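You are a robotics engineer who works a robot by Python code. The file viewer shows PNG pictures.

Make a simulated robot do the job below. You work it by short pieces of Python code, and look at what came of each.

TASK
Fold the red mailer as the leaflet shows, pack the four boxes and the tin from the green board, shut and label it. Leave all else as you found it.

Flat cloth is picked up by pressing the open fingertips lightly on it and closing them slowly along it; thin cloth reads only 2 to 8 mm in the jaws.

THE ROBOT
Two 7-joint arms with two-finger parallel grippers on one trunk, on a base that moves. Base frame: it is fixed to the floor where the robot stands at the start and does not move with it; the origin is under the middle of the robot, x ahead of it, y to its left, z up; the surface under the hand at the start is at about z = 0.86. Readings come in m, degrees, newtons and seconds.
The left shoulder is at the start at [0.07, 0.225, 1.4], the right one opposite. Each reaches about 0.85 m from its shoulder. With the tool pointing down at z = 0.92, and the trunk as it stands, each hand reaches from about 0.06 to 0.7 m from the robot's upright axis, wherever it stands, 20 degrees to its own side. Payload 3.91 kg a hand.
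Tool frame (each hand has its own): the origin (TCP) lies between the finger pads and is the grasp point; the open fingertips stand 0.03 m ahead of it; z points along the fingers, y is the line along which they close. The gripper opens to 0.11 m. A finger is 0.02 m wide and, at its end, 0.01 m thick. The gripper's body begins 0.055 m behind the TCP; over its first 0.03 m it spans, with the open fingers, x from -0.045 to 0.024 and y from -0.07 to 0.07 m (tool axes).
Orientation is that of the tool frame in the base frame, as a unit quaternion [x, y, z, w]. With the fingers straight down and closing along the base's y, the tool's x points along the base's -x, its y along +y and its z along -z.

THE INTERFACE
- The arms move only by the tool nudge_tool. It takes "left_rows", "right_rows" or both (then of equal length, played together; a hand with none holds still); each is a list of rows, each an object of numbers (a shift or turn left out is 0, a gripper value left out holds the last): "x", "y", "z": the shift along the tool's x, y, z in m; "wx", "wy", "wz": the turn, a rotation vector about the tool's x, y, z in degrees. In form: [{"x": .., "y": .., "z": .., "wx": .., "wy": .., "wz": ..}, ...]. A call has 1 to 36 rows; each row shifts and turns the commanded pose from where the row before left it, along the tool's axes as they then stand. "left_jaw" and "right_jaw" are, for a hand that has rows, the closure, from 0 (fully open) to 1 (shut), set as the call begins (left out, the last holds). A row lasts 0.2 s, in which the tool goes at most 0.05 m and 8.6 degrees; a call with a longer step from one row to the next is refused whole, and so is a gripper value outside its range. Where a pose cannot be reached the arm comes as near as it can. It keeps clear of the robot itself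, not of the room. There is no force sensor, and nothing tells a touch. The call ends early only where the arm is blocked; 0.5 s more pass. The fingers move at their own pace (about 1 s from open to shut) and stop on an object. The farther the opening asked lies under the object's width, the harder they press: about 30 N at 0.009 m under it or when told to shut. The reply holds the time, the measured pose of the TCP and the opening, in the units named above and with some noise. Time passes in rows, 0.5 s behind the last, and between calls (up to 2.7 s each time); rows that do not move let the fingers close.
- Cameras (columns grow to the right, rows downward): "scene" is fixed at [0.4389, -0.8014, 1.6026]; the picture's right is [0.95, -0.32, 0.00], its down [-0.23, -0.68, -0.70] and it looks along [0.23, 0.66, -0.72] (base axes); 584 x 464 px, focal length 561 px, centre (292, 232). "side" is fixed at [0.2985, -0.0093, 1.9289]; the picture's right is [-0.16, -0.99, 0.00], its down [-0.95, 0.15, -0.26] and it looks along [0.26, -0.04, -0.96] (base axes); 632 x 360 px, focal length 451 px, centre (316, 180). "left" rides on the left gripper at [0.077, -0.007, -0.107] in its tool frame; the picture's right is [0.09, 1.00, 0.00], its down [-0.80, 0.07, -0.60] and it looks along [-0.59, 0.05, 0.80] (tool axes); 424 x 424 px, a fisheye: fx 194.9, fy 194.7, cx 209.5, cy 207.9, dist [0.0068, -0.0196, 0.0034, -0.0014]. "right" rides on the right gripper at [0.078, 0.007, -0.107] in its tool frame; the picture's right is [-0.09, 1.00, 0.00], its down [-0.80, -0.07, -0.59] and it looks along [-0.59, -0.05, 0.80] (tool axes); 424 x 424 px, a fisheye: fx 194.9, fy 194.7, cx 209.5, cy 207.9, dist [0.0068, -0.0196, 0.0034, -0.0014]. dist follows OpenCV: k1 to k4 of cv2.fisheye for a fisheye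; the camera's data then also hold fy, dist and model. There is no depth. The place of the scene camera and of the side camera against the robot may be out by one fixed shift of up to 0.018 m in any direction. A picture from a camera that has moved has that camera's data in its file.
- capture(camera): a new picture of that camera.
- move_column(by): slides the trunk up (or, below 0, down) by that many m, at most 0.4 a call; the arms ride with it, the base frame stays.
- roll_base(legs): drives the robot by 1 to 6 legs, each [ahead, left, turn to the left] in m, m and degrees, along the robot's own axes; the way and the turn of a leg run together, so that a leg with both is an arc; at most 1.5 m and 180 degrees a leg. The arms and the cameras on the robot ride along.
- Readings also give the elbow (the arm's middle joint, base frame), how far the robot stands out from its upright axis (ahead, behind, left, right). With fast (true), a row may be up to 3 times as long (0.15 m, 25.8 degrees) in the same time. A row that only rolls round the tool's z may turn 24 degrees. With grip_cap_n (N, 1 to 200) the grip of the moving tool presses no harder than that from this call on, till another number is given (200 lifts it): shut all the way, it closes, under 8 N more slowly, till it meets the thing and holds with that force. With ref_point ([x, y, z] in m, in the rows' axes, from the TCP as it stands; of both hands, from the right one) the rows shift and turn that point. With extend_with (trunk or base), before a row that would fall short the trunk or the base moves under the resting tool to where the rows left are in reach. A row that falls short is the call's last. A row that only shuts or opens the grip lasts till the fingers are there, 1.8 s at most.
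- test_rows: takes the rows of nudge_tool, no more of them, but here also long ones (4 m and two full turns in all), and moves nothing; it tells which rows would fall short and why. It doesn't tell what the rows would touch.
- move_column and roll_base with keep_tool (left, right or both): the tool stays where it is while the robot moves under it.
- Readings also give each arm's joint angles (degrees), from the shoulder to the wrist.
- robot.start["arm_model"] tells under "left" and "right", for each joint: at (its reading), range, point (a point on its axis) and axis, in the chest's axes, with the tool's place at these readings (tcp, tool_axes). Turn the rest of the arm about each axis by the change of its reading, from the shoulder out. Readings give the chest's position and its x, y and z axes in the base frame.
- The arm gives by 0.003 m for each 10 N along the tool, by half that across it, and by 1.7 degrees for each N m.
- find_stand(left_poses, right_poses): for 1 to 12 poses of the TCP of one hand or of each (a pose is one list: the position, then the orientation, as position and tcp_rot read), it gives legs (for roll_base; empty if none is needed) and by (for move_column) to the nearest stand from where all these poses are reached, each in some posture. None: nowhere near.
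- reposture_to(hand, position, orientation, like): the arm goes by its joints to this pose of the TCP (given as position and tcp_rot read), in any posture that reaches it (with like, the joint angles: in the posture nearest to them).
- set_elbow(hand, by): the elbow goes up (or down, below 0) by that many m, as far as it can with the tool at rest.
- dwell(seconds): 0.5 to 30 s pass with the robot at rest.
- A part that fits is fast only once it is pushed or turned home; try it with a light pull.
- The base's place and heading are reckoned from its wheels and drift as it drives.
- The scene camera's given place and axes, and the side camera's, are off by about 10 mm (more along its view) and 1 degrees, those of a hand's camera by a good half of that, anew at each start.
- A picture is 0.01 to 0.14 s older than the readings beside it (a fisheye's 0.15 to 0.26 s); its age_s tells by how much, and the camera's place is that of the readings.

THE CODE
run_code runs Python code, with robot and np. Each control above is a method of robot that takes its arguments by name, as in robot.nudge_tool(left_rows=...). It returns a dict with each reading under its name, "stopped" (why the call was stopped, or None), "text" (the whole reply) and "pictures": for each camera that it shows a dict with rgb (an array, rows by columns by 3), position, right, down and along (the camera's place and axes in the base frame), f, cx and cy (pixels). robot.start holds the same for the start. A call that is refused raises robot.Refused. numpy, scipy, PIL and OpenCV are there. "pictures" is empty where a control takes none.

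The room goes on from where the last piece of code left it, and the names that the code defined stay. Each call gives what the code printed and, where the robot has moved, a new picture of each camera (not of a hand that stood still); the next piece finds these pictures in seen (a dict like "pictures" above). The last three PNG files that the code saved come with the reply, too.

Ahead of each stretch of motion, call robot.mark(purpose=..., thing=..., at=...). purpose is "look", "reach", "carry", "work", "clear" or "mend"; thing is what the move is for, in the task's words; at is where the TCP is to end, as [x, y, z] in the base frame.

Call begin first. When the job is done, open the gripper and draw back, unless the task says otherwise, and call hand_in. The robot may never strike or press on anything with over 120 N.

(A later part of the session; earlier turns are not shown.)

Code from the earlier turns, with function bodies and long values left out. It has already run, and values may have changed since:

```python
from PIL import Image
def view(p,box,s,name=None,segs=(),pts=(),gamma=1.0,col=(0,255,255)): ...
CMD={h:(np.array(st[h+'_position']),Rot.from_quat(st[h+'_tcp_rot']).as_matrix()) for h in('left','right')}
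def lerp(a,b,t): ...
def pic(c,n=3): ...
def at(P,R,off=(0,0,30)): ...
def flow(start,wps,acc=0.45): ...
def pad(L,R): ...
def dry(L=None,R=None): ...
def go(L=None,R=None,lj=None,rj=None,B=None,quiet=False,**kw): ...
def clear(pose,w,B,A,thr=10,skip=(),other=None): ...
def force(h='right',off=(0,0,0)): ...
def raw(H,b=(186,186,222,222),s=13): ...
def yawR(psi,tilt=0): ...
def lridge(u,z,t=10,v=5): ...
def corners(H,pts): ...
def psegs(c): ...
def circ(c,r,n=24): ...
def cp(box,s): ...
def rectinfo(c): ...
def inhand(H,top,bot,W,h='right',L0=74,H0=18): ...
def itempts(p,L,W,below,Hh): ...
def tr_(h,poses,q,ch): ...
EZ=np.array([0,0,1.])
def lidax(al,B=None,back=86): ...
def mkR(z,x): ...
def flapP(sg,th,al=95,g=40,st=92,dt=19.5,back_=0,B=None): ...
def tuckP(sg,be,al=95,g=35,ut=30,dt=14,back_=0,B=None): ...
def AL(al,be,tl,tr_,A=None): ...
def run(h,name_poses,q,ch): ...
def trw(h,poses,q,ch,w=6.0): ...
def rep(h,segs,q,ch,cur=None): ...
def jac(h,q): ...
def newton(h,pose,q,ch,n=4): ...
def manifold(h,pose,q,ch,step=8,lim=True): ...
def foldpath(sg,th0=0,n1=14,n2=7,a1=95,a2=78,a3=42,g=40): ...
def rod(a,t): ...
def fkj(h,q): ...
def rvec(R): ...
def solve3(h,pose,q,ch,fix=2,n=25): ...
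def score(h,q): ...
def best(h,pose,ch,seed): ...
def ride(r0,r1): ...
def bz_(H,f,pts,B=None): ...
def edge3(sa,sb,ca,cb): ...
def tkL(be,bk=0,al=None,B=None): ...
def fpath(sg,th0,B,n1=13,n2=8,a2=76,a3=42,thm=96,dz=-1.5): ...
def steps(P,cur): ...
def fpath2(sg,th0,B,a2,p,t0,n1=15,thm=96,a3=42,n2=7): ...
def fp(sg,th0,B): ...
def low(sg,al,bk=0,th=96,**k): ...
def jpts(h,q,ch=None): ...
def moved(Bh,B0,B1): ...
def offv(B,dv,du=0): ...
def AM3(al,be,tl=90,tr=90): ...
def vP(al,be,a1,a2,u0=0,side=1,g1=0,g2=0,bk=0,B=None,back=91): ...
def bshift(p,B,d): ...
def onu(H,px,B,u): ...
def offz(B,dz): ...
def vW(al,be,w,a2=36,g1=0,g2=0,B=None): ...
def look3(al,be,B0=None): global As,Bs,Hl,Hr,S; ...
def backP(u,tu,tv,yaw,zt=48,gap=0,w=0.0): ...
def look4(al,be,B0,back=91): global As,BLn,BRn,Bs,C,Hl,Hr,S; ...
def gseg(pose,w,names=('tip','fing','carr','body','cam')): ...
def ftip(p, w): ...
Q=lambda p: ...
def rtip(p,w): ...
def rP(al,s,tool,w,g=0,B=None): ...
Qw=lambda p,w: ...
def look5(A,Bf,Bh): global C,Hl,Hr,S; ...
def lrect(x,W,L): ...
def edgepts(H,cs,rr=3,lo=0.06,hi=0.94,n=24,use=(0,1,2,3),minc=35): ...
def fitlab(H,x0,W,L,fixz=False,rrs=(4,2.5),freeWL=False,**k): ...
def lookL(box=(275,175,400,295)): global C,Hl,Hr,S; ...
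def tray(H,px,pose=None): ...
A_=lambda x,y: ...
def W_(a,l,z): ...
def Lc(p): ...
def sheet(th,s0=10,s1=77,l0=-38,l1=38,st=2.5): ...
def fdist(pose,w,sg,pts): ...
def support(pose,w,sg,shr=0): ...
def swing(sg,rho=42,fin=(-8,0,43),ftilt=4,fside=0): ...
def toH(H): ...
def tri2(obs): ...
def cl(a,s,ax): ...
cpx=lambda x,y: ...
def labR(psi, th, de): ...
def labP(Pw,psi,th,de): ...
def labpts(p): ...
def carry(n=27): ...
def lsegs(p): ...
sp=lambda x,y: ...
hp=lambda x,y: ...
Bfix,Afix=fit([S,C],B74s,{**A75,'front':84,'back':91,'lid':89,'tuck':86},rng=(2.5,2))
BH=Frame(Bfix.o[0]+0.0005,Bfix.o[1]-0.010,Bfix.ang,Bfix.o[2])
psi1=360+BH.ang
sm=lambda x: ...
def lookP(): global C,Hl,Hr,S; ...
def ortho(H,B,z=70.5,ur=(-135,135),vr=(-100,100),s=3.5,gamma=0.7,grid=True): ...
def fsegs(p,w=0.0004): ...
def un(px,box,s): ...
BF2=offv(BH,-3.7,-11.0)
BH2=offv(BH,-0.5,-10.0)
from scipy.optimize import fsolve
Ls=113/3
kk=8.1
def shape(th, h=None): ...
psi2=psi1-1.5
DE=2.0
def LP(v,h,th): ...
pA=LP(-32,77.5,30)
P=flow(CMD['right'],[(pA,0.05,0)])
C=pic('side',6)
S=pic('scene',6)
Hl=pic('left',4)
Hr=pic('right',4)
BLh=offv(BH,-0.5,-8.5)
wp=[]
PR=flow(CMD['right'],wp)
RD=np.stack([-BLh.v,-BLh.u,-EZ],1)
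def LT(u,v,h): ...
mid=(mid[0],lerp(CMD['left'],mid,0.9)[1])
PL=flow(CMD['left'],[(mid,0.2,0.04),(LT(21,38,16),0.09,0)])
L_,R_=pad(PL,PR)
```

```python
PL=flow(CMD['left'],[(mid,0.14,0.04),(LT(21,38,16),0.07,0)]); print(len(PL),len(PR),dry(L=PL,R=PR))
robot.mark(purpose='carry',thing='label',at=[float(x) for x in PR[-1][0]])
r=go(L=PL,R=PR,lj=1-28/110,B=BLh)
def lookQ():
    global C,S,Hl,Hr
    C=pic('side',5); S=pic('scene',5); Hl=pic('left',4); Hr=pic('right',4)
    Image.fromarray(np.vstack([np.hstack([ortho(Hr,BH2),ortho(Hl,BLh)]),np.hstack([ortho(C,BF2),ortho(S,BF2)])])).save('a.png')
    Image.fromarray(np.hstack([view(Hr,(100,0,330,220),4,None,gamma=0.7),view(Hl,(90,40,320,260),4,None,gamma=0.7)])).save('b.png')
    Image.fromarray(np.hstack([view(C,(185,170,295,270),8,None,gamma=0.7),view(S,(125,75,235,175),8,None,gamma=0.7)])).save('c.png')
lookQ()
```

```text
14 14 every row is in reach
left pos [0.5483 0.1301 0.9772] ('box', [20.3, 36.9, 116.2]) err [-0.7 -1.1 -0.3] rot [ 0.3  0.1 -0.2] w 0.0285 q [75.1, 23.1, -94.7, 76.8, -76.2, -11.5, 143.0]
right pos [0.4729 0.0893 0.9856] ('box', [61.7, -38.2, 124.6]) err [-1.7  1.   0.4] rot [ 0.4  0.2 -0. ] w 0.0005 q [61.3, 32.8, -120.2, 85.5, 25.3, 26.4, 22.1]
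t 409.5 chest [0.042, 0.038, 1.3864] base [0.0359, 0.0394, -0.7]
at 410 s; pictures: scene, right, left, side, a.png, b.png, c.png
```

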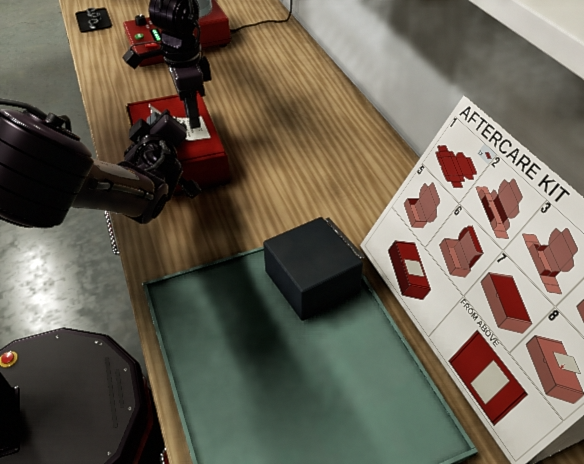

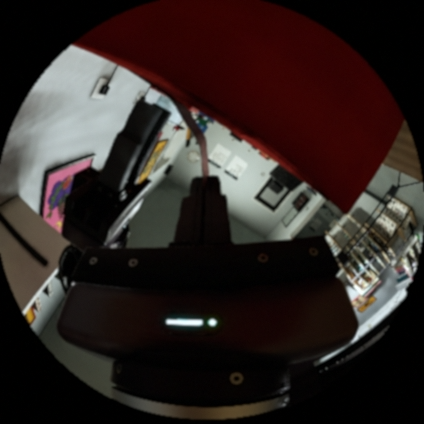

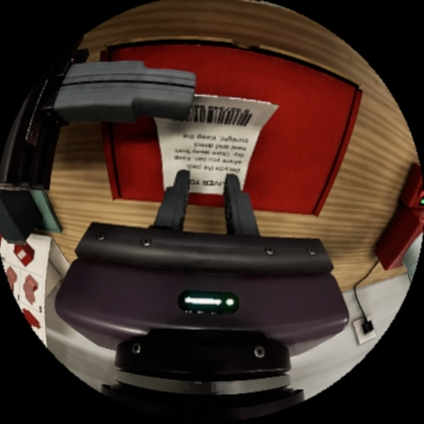

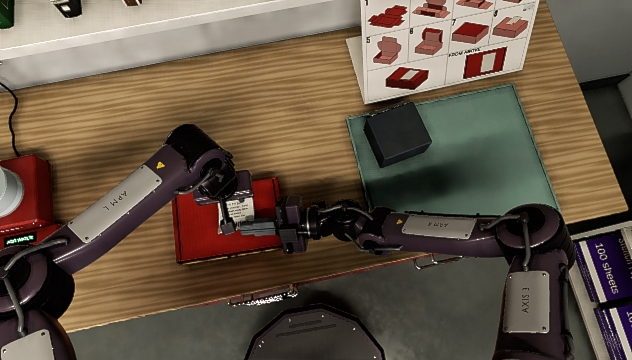

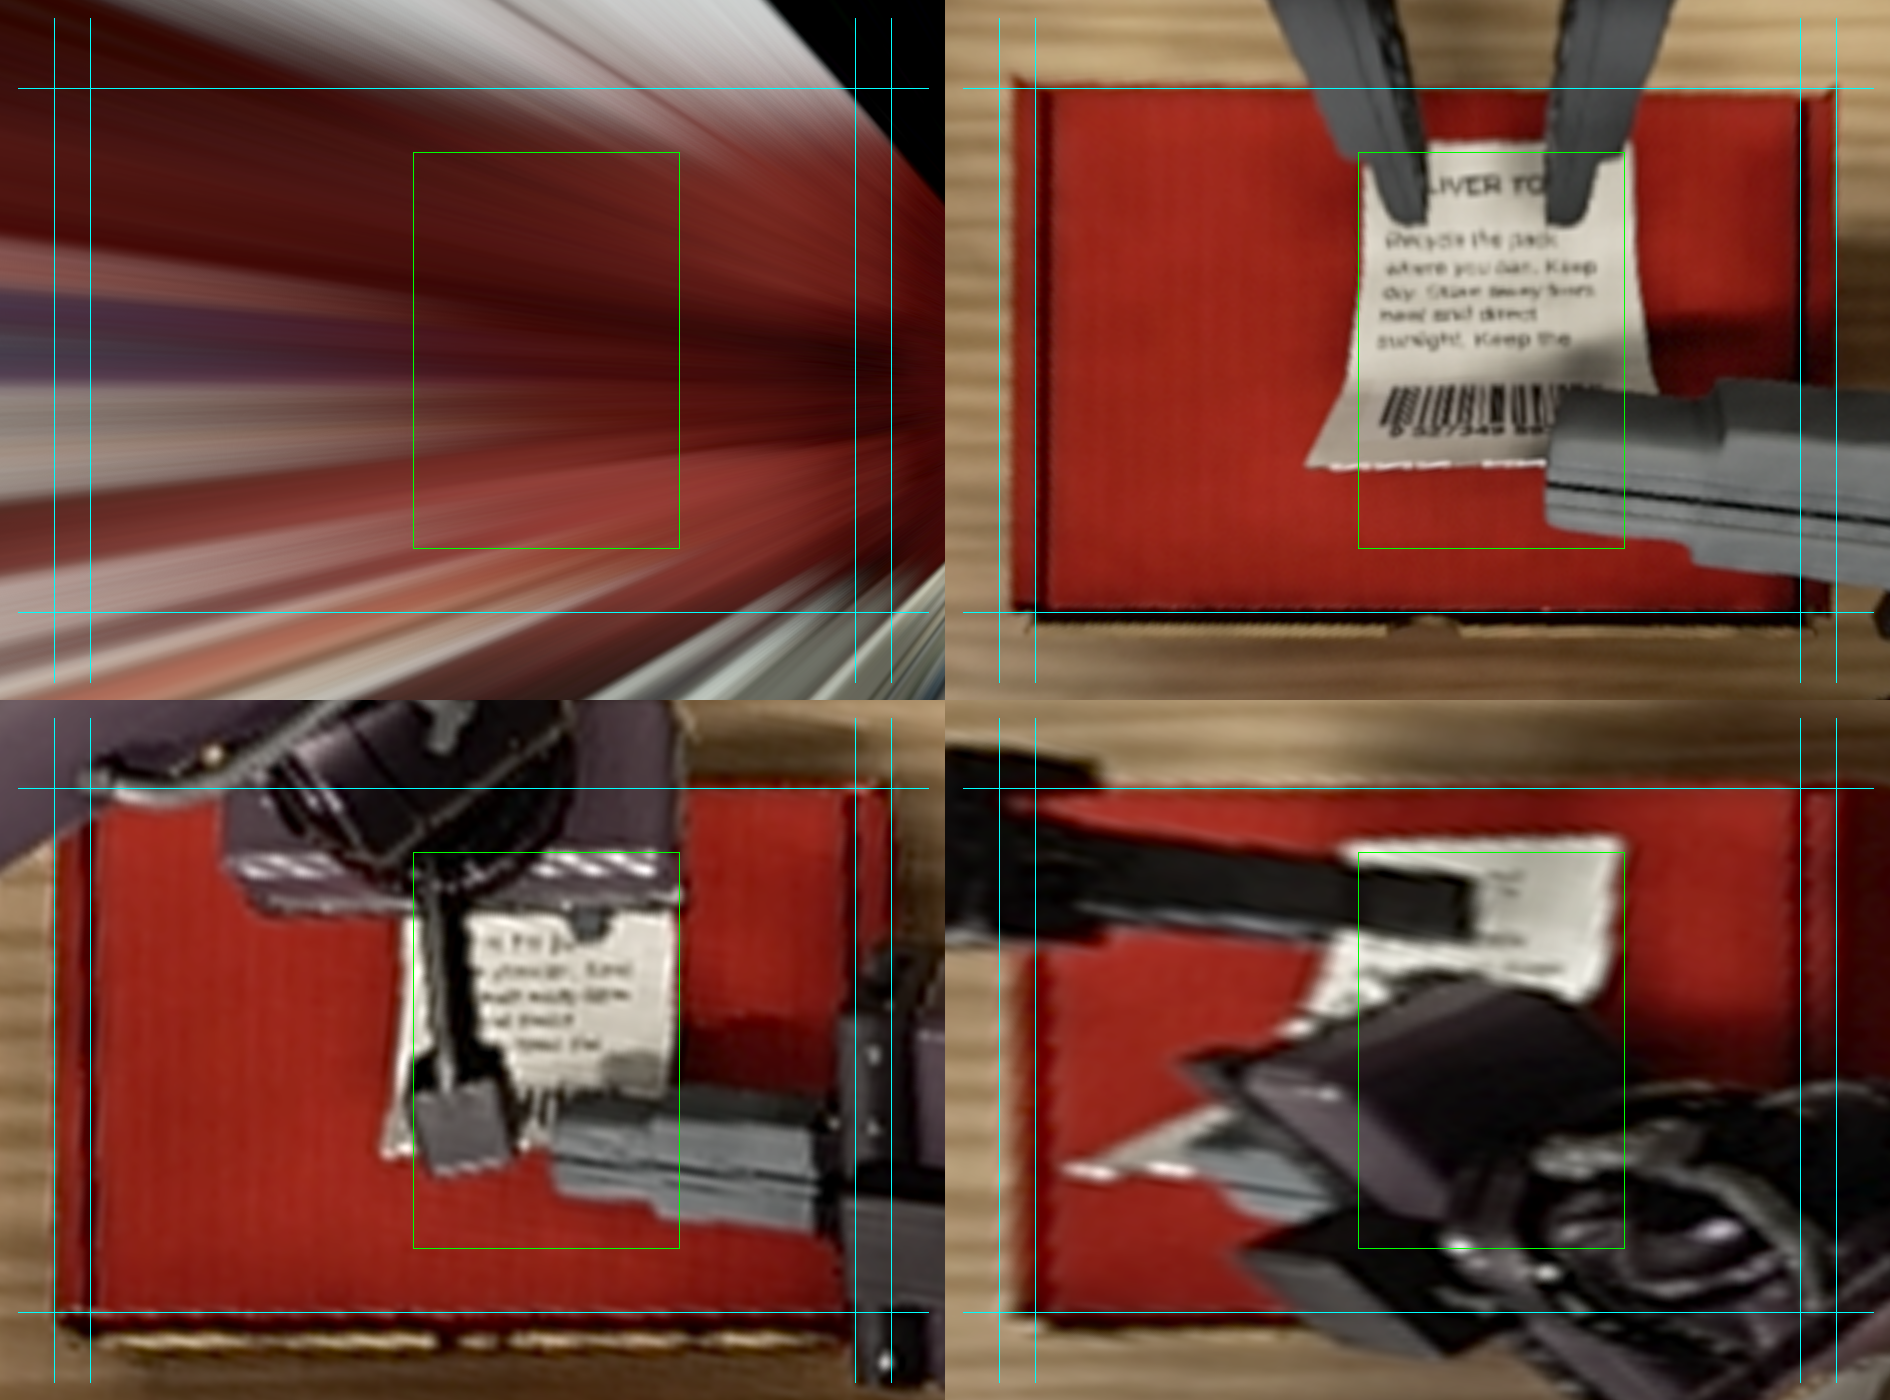

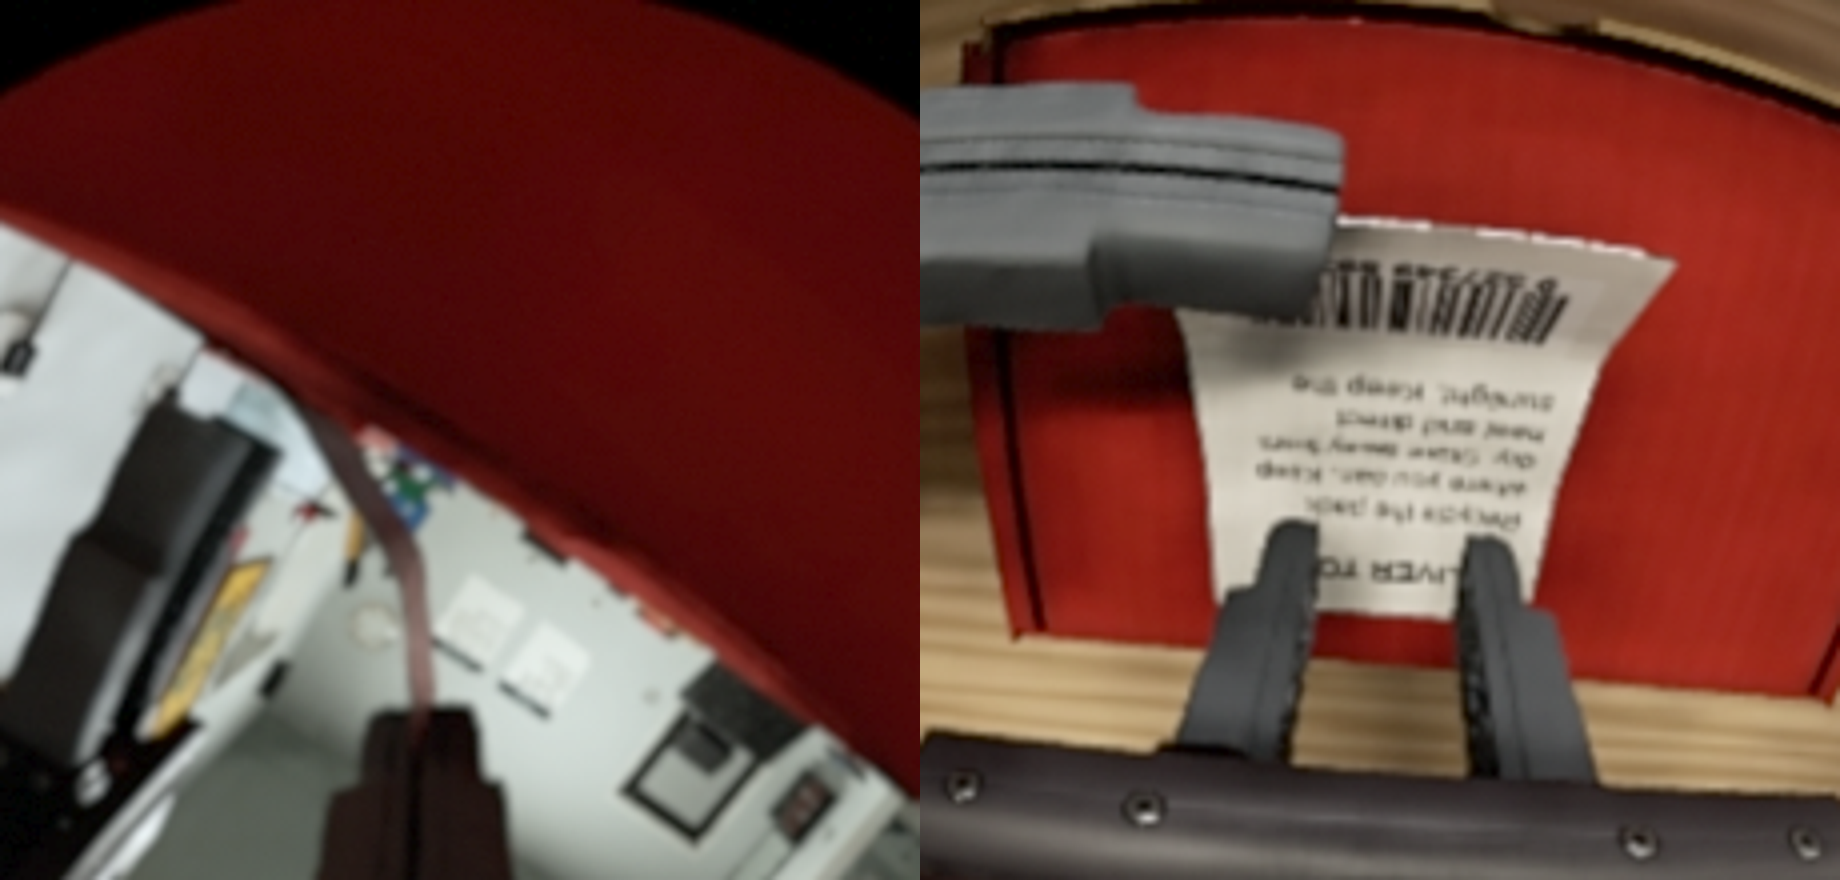

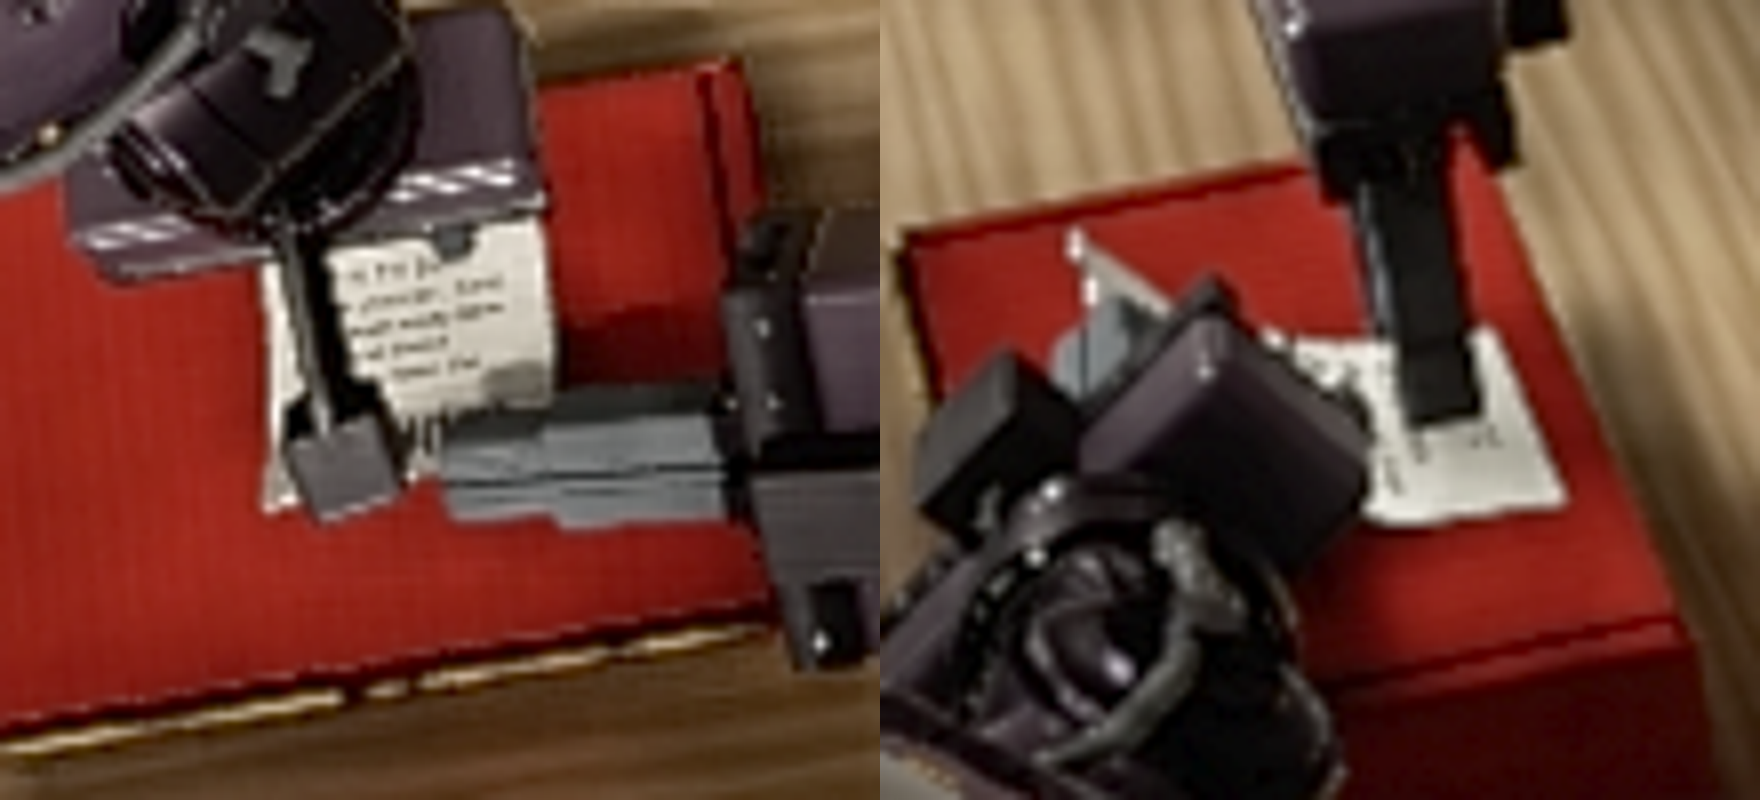

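```python
Hr0=Hr
p1=LT(22.5,39.5,-3.5)
P=flow(CMD['left'],[(p1,0.035,0)]); P+= [p1]*2; print(len(P),dry(L=P))
robot.mark(purpose='work',thing='label',at=[float(x) for x in p1[0]])
r=go(L=P,B=BLh); print(force('left',off=(0,0,-0.3)))
Hr=pic('right',5); Hl=pic('left',4)
Image.fromarray(np.hstack([view(Hr0,(120,55,230,165),8,None,gamma=0.55),view(Hr,(120,55,230,165),8,None,gamma=0.55)])).save('b.png')
Image.fromarray(ortho(Hl,BLh)).save('a.png')
```

```text
5 every row is in reach
left pos [0.5488 0.1298 0.961 ] ('box', [20.6, 37.4, 100.0]) err [-1.9 -2.1  3. ] rot [-0.  -0.   0.1] w 0.0285 q [73.6, 21.9, -95.2, 73.7, -74.5, -11.6, 141.2]
right pos [0.4733 0.0894 0.9853] ('box', [61.5, -37.8, 124.3]) err [-1.9  1.4  0.1] rot [ 0.5  0.3 -0.1] w 0.0005 q [61.1, 32.6, -120.1, 85.0, 25.5, 26.5, 22.1]
t 410.7 chest [0.0401, 0.038, 1.3866] base [0.0359, 0.0394, -0.7]
along 11 N, across by twist 1 N, across defl 2.8 mm
at 411 s; pictures: scene, left, side, b.png, a.png
```

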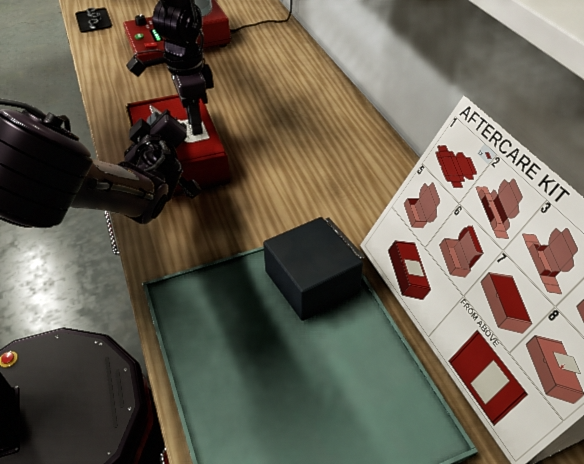

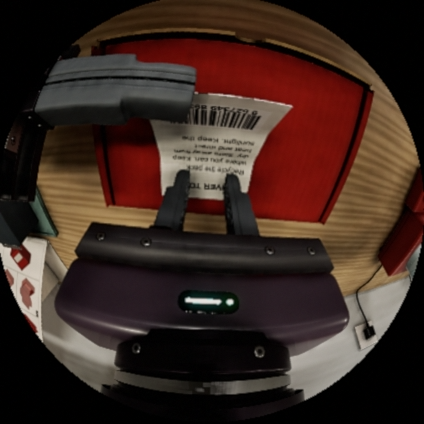

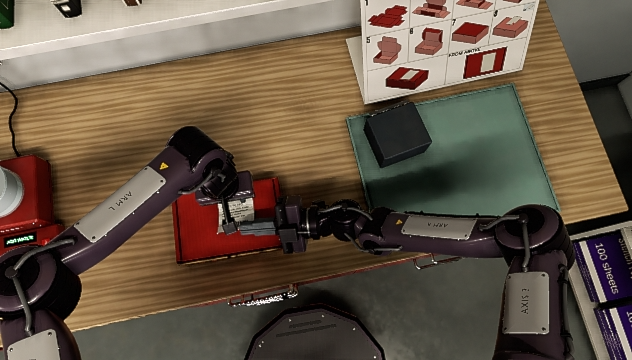

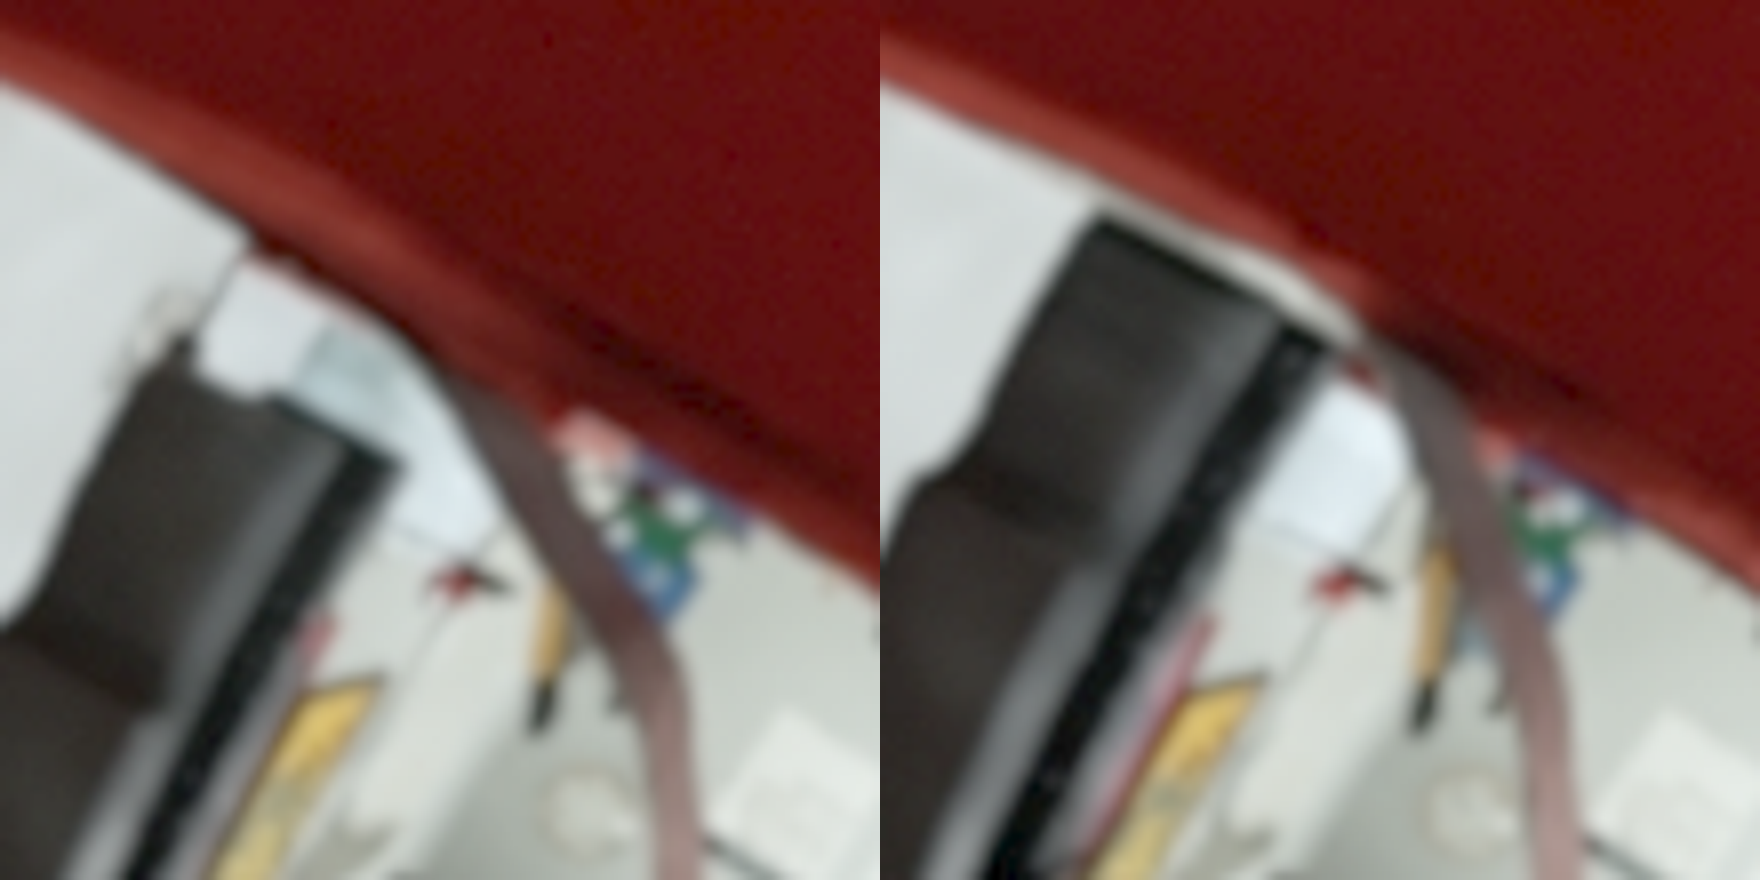

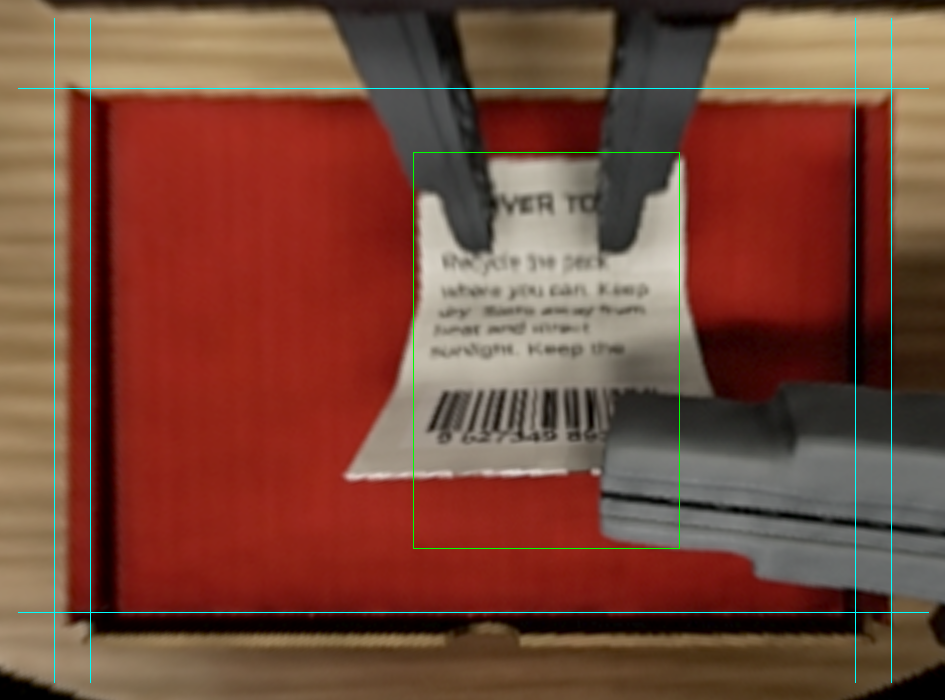

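```python
Hr1=Hr
p2=LT(22.5,38,14)
P=flow(CMD['left'],[(p2,0.05,0)]); print(len(P),dry(L=P))
robot.mark(purpose='work',thing='label',at=[float(x) for x in p2[0]])
r=go(L=P,B=BLh)
Hr=pic('right',5); Hl=pic('left',4)
Image.fromarray(np.hstack([view(H_,(120,55,230,165),5.5,None,gamma=0.55) for H_ in(Hr0,Hr1,Hr)])).save('b.png')
Image.fromarray(ortho(Hl,BLh)).save('a.png')
```

```text
2 every row is in reach
left pos [0.5478 0.1298 0.9761] ('box', [20.6, 36.5, 115.1]) err [-1.9 -1.5  0.6] rot [ 0.2 -0.   0.3] w 0.0285 q [74.6, 22.8, -94.2, 76.0, -76.3, -11.7, 142.8]
right pos [0.4713 0.088  0.9866] ('box', [63.0, -39.7, 125.6]) err [-0.4 -0.6  1.4] rot [ 0.3 -0.  -0.1] w 0.0005 q [61.3, 32.9, -120.2, 85.8, 25.3, 26.1, 22.0]
t 411.6 chest [0.0408, 0.0379, 1.3874] base [0.0359, 0.0394, -0.7]
at 412 s; pictures: scene, left, side, b.png, a.png
```

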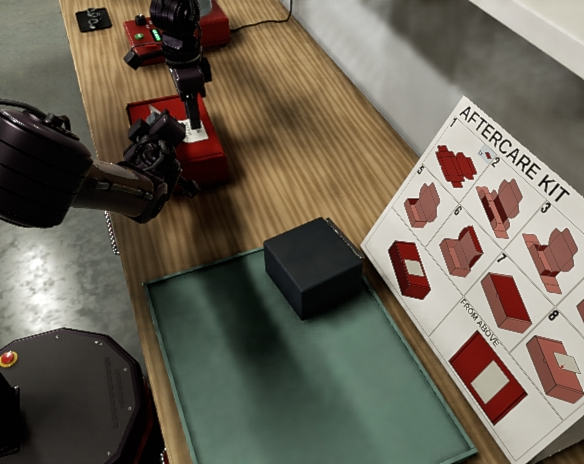

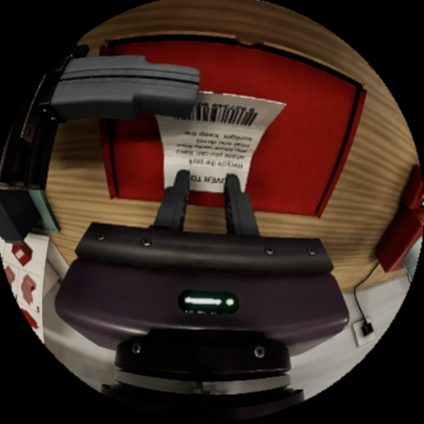

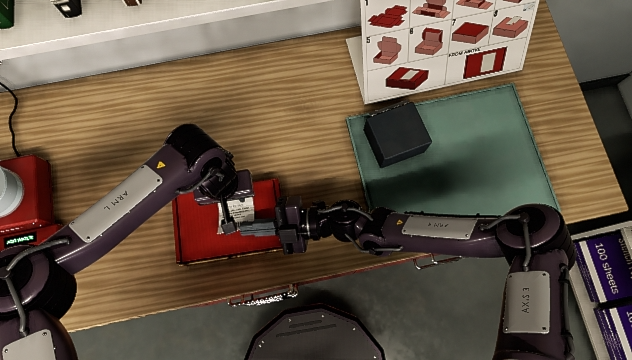

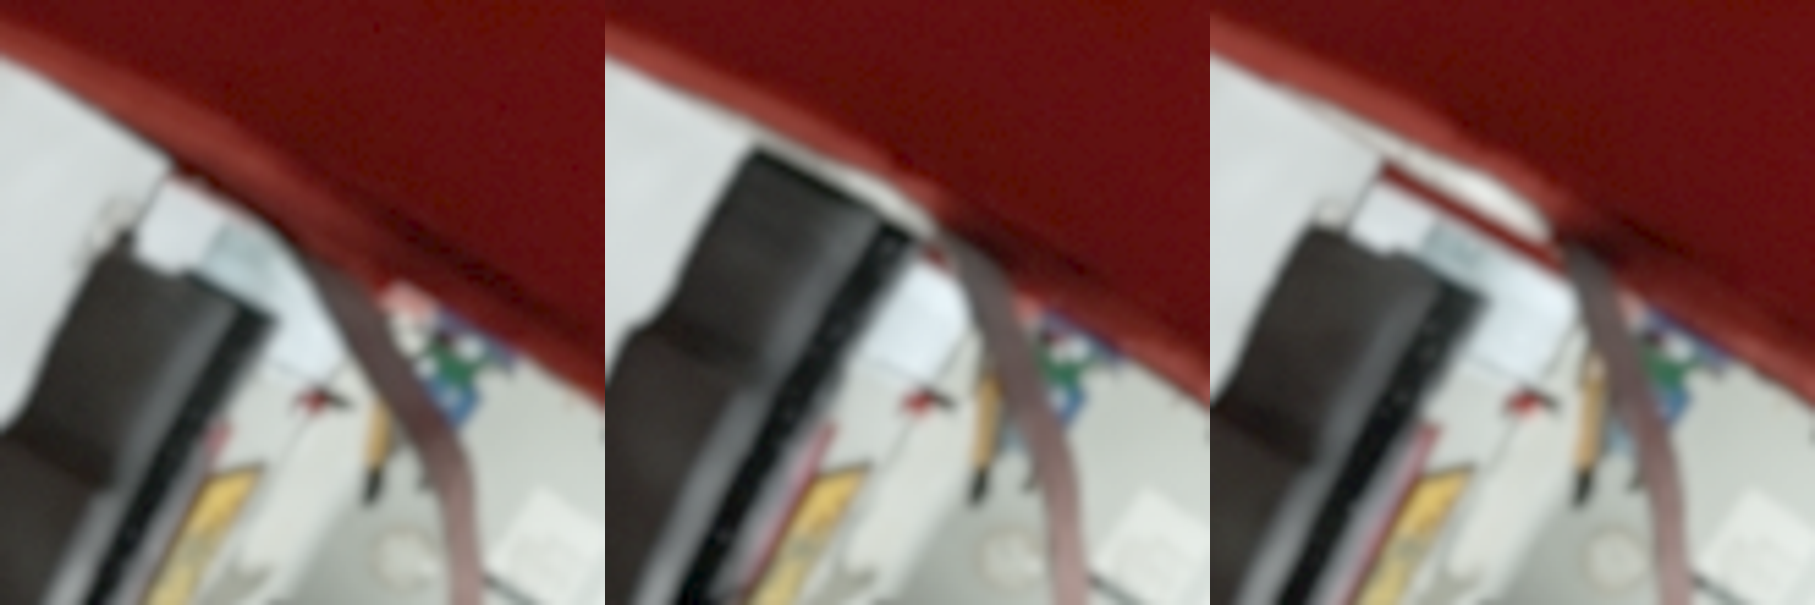

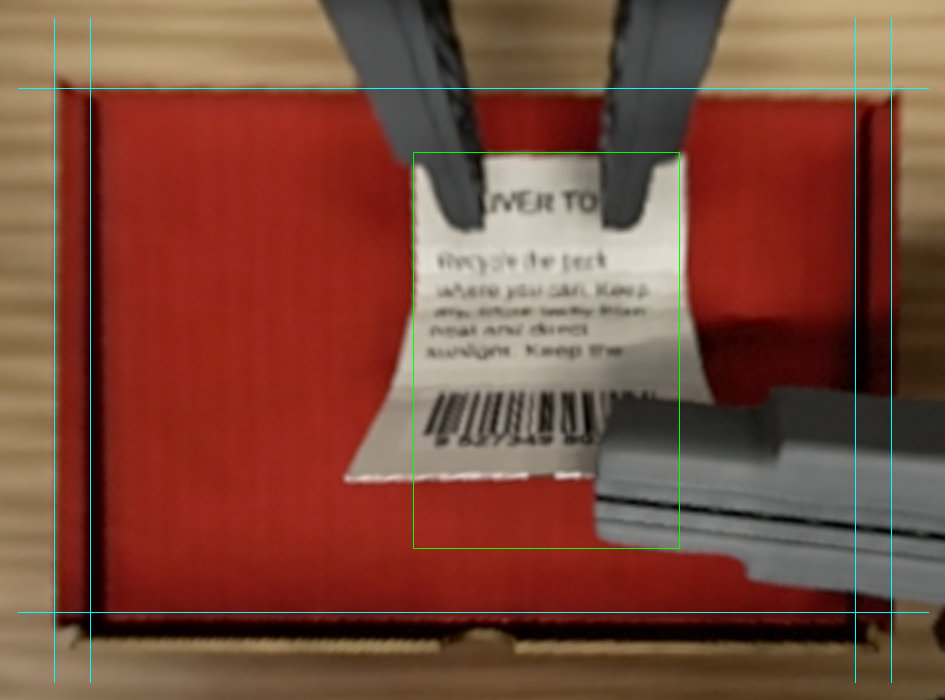

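```python
c0=CMD['right']
a1=bshift(c0,BH2,(38,-9,5)); a2=bshift(c0,BH2,(85,-20,30))
P=[c0]+flow(c0,[(a1,0.07,0.012),(a2,0.13,0)])
print(len(P),dry(R=P),[clear(p,0.012,BH2,Afix,thr=12,other=(CMD['left'],0.028)) for p in P])
robot.mark(purpose='clear',thing='label',at=[float(x) for x in a2[0]])
r=go(R=P,rj=1-12/110,B=BH2)
lookQ()
```

```text
7 every row is in reach [{'body/oR': 11.1}, {}, {}, {}, {}, {}, {}]
left pos [0.548  0.1293 0.9758] ('box', [22.6, 36.6, 114.8]) err [-1.4 -1.4  0.3] rot [0.1 0.  0.3] w 0.0285 q [74.6, 22.7, -94.2, 75.8, -76.3, -11.6, 142.7]
right pos [0.4525 0.0033 1.0152] ('box', [149.3, -57.9, 154.2]) err [-0.6  1.2 -0.1] rot [ 0.2  0.1 -0.1] w 0.0122 q [67.8, 48.2, -125.6, 97.1, 25.1, 31.6, 19.8]
t 413.9 chest [0.0398, 0.0372, 1.3867] base [0.0359, 0.0394, -0.7]
at 414 s; pictures: scene, right, side, a.png, b.png, c.png
```

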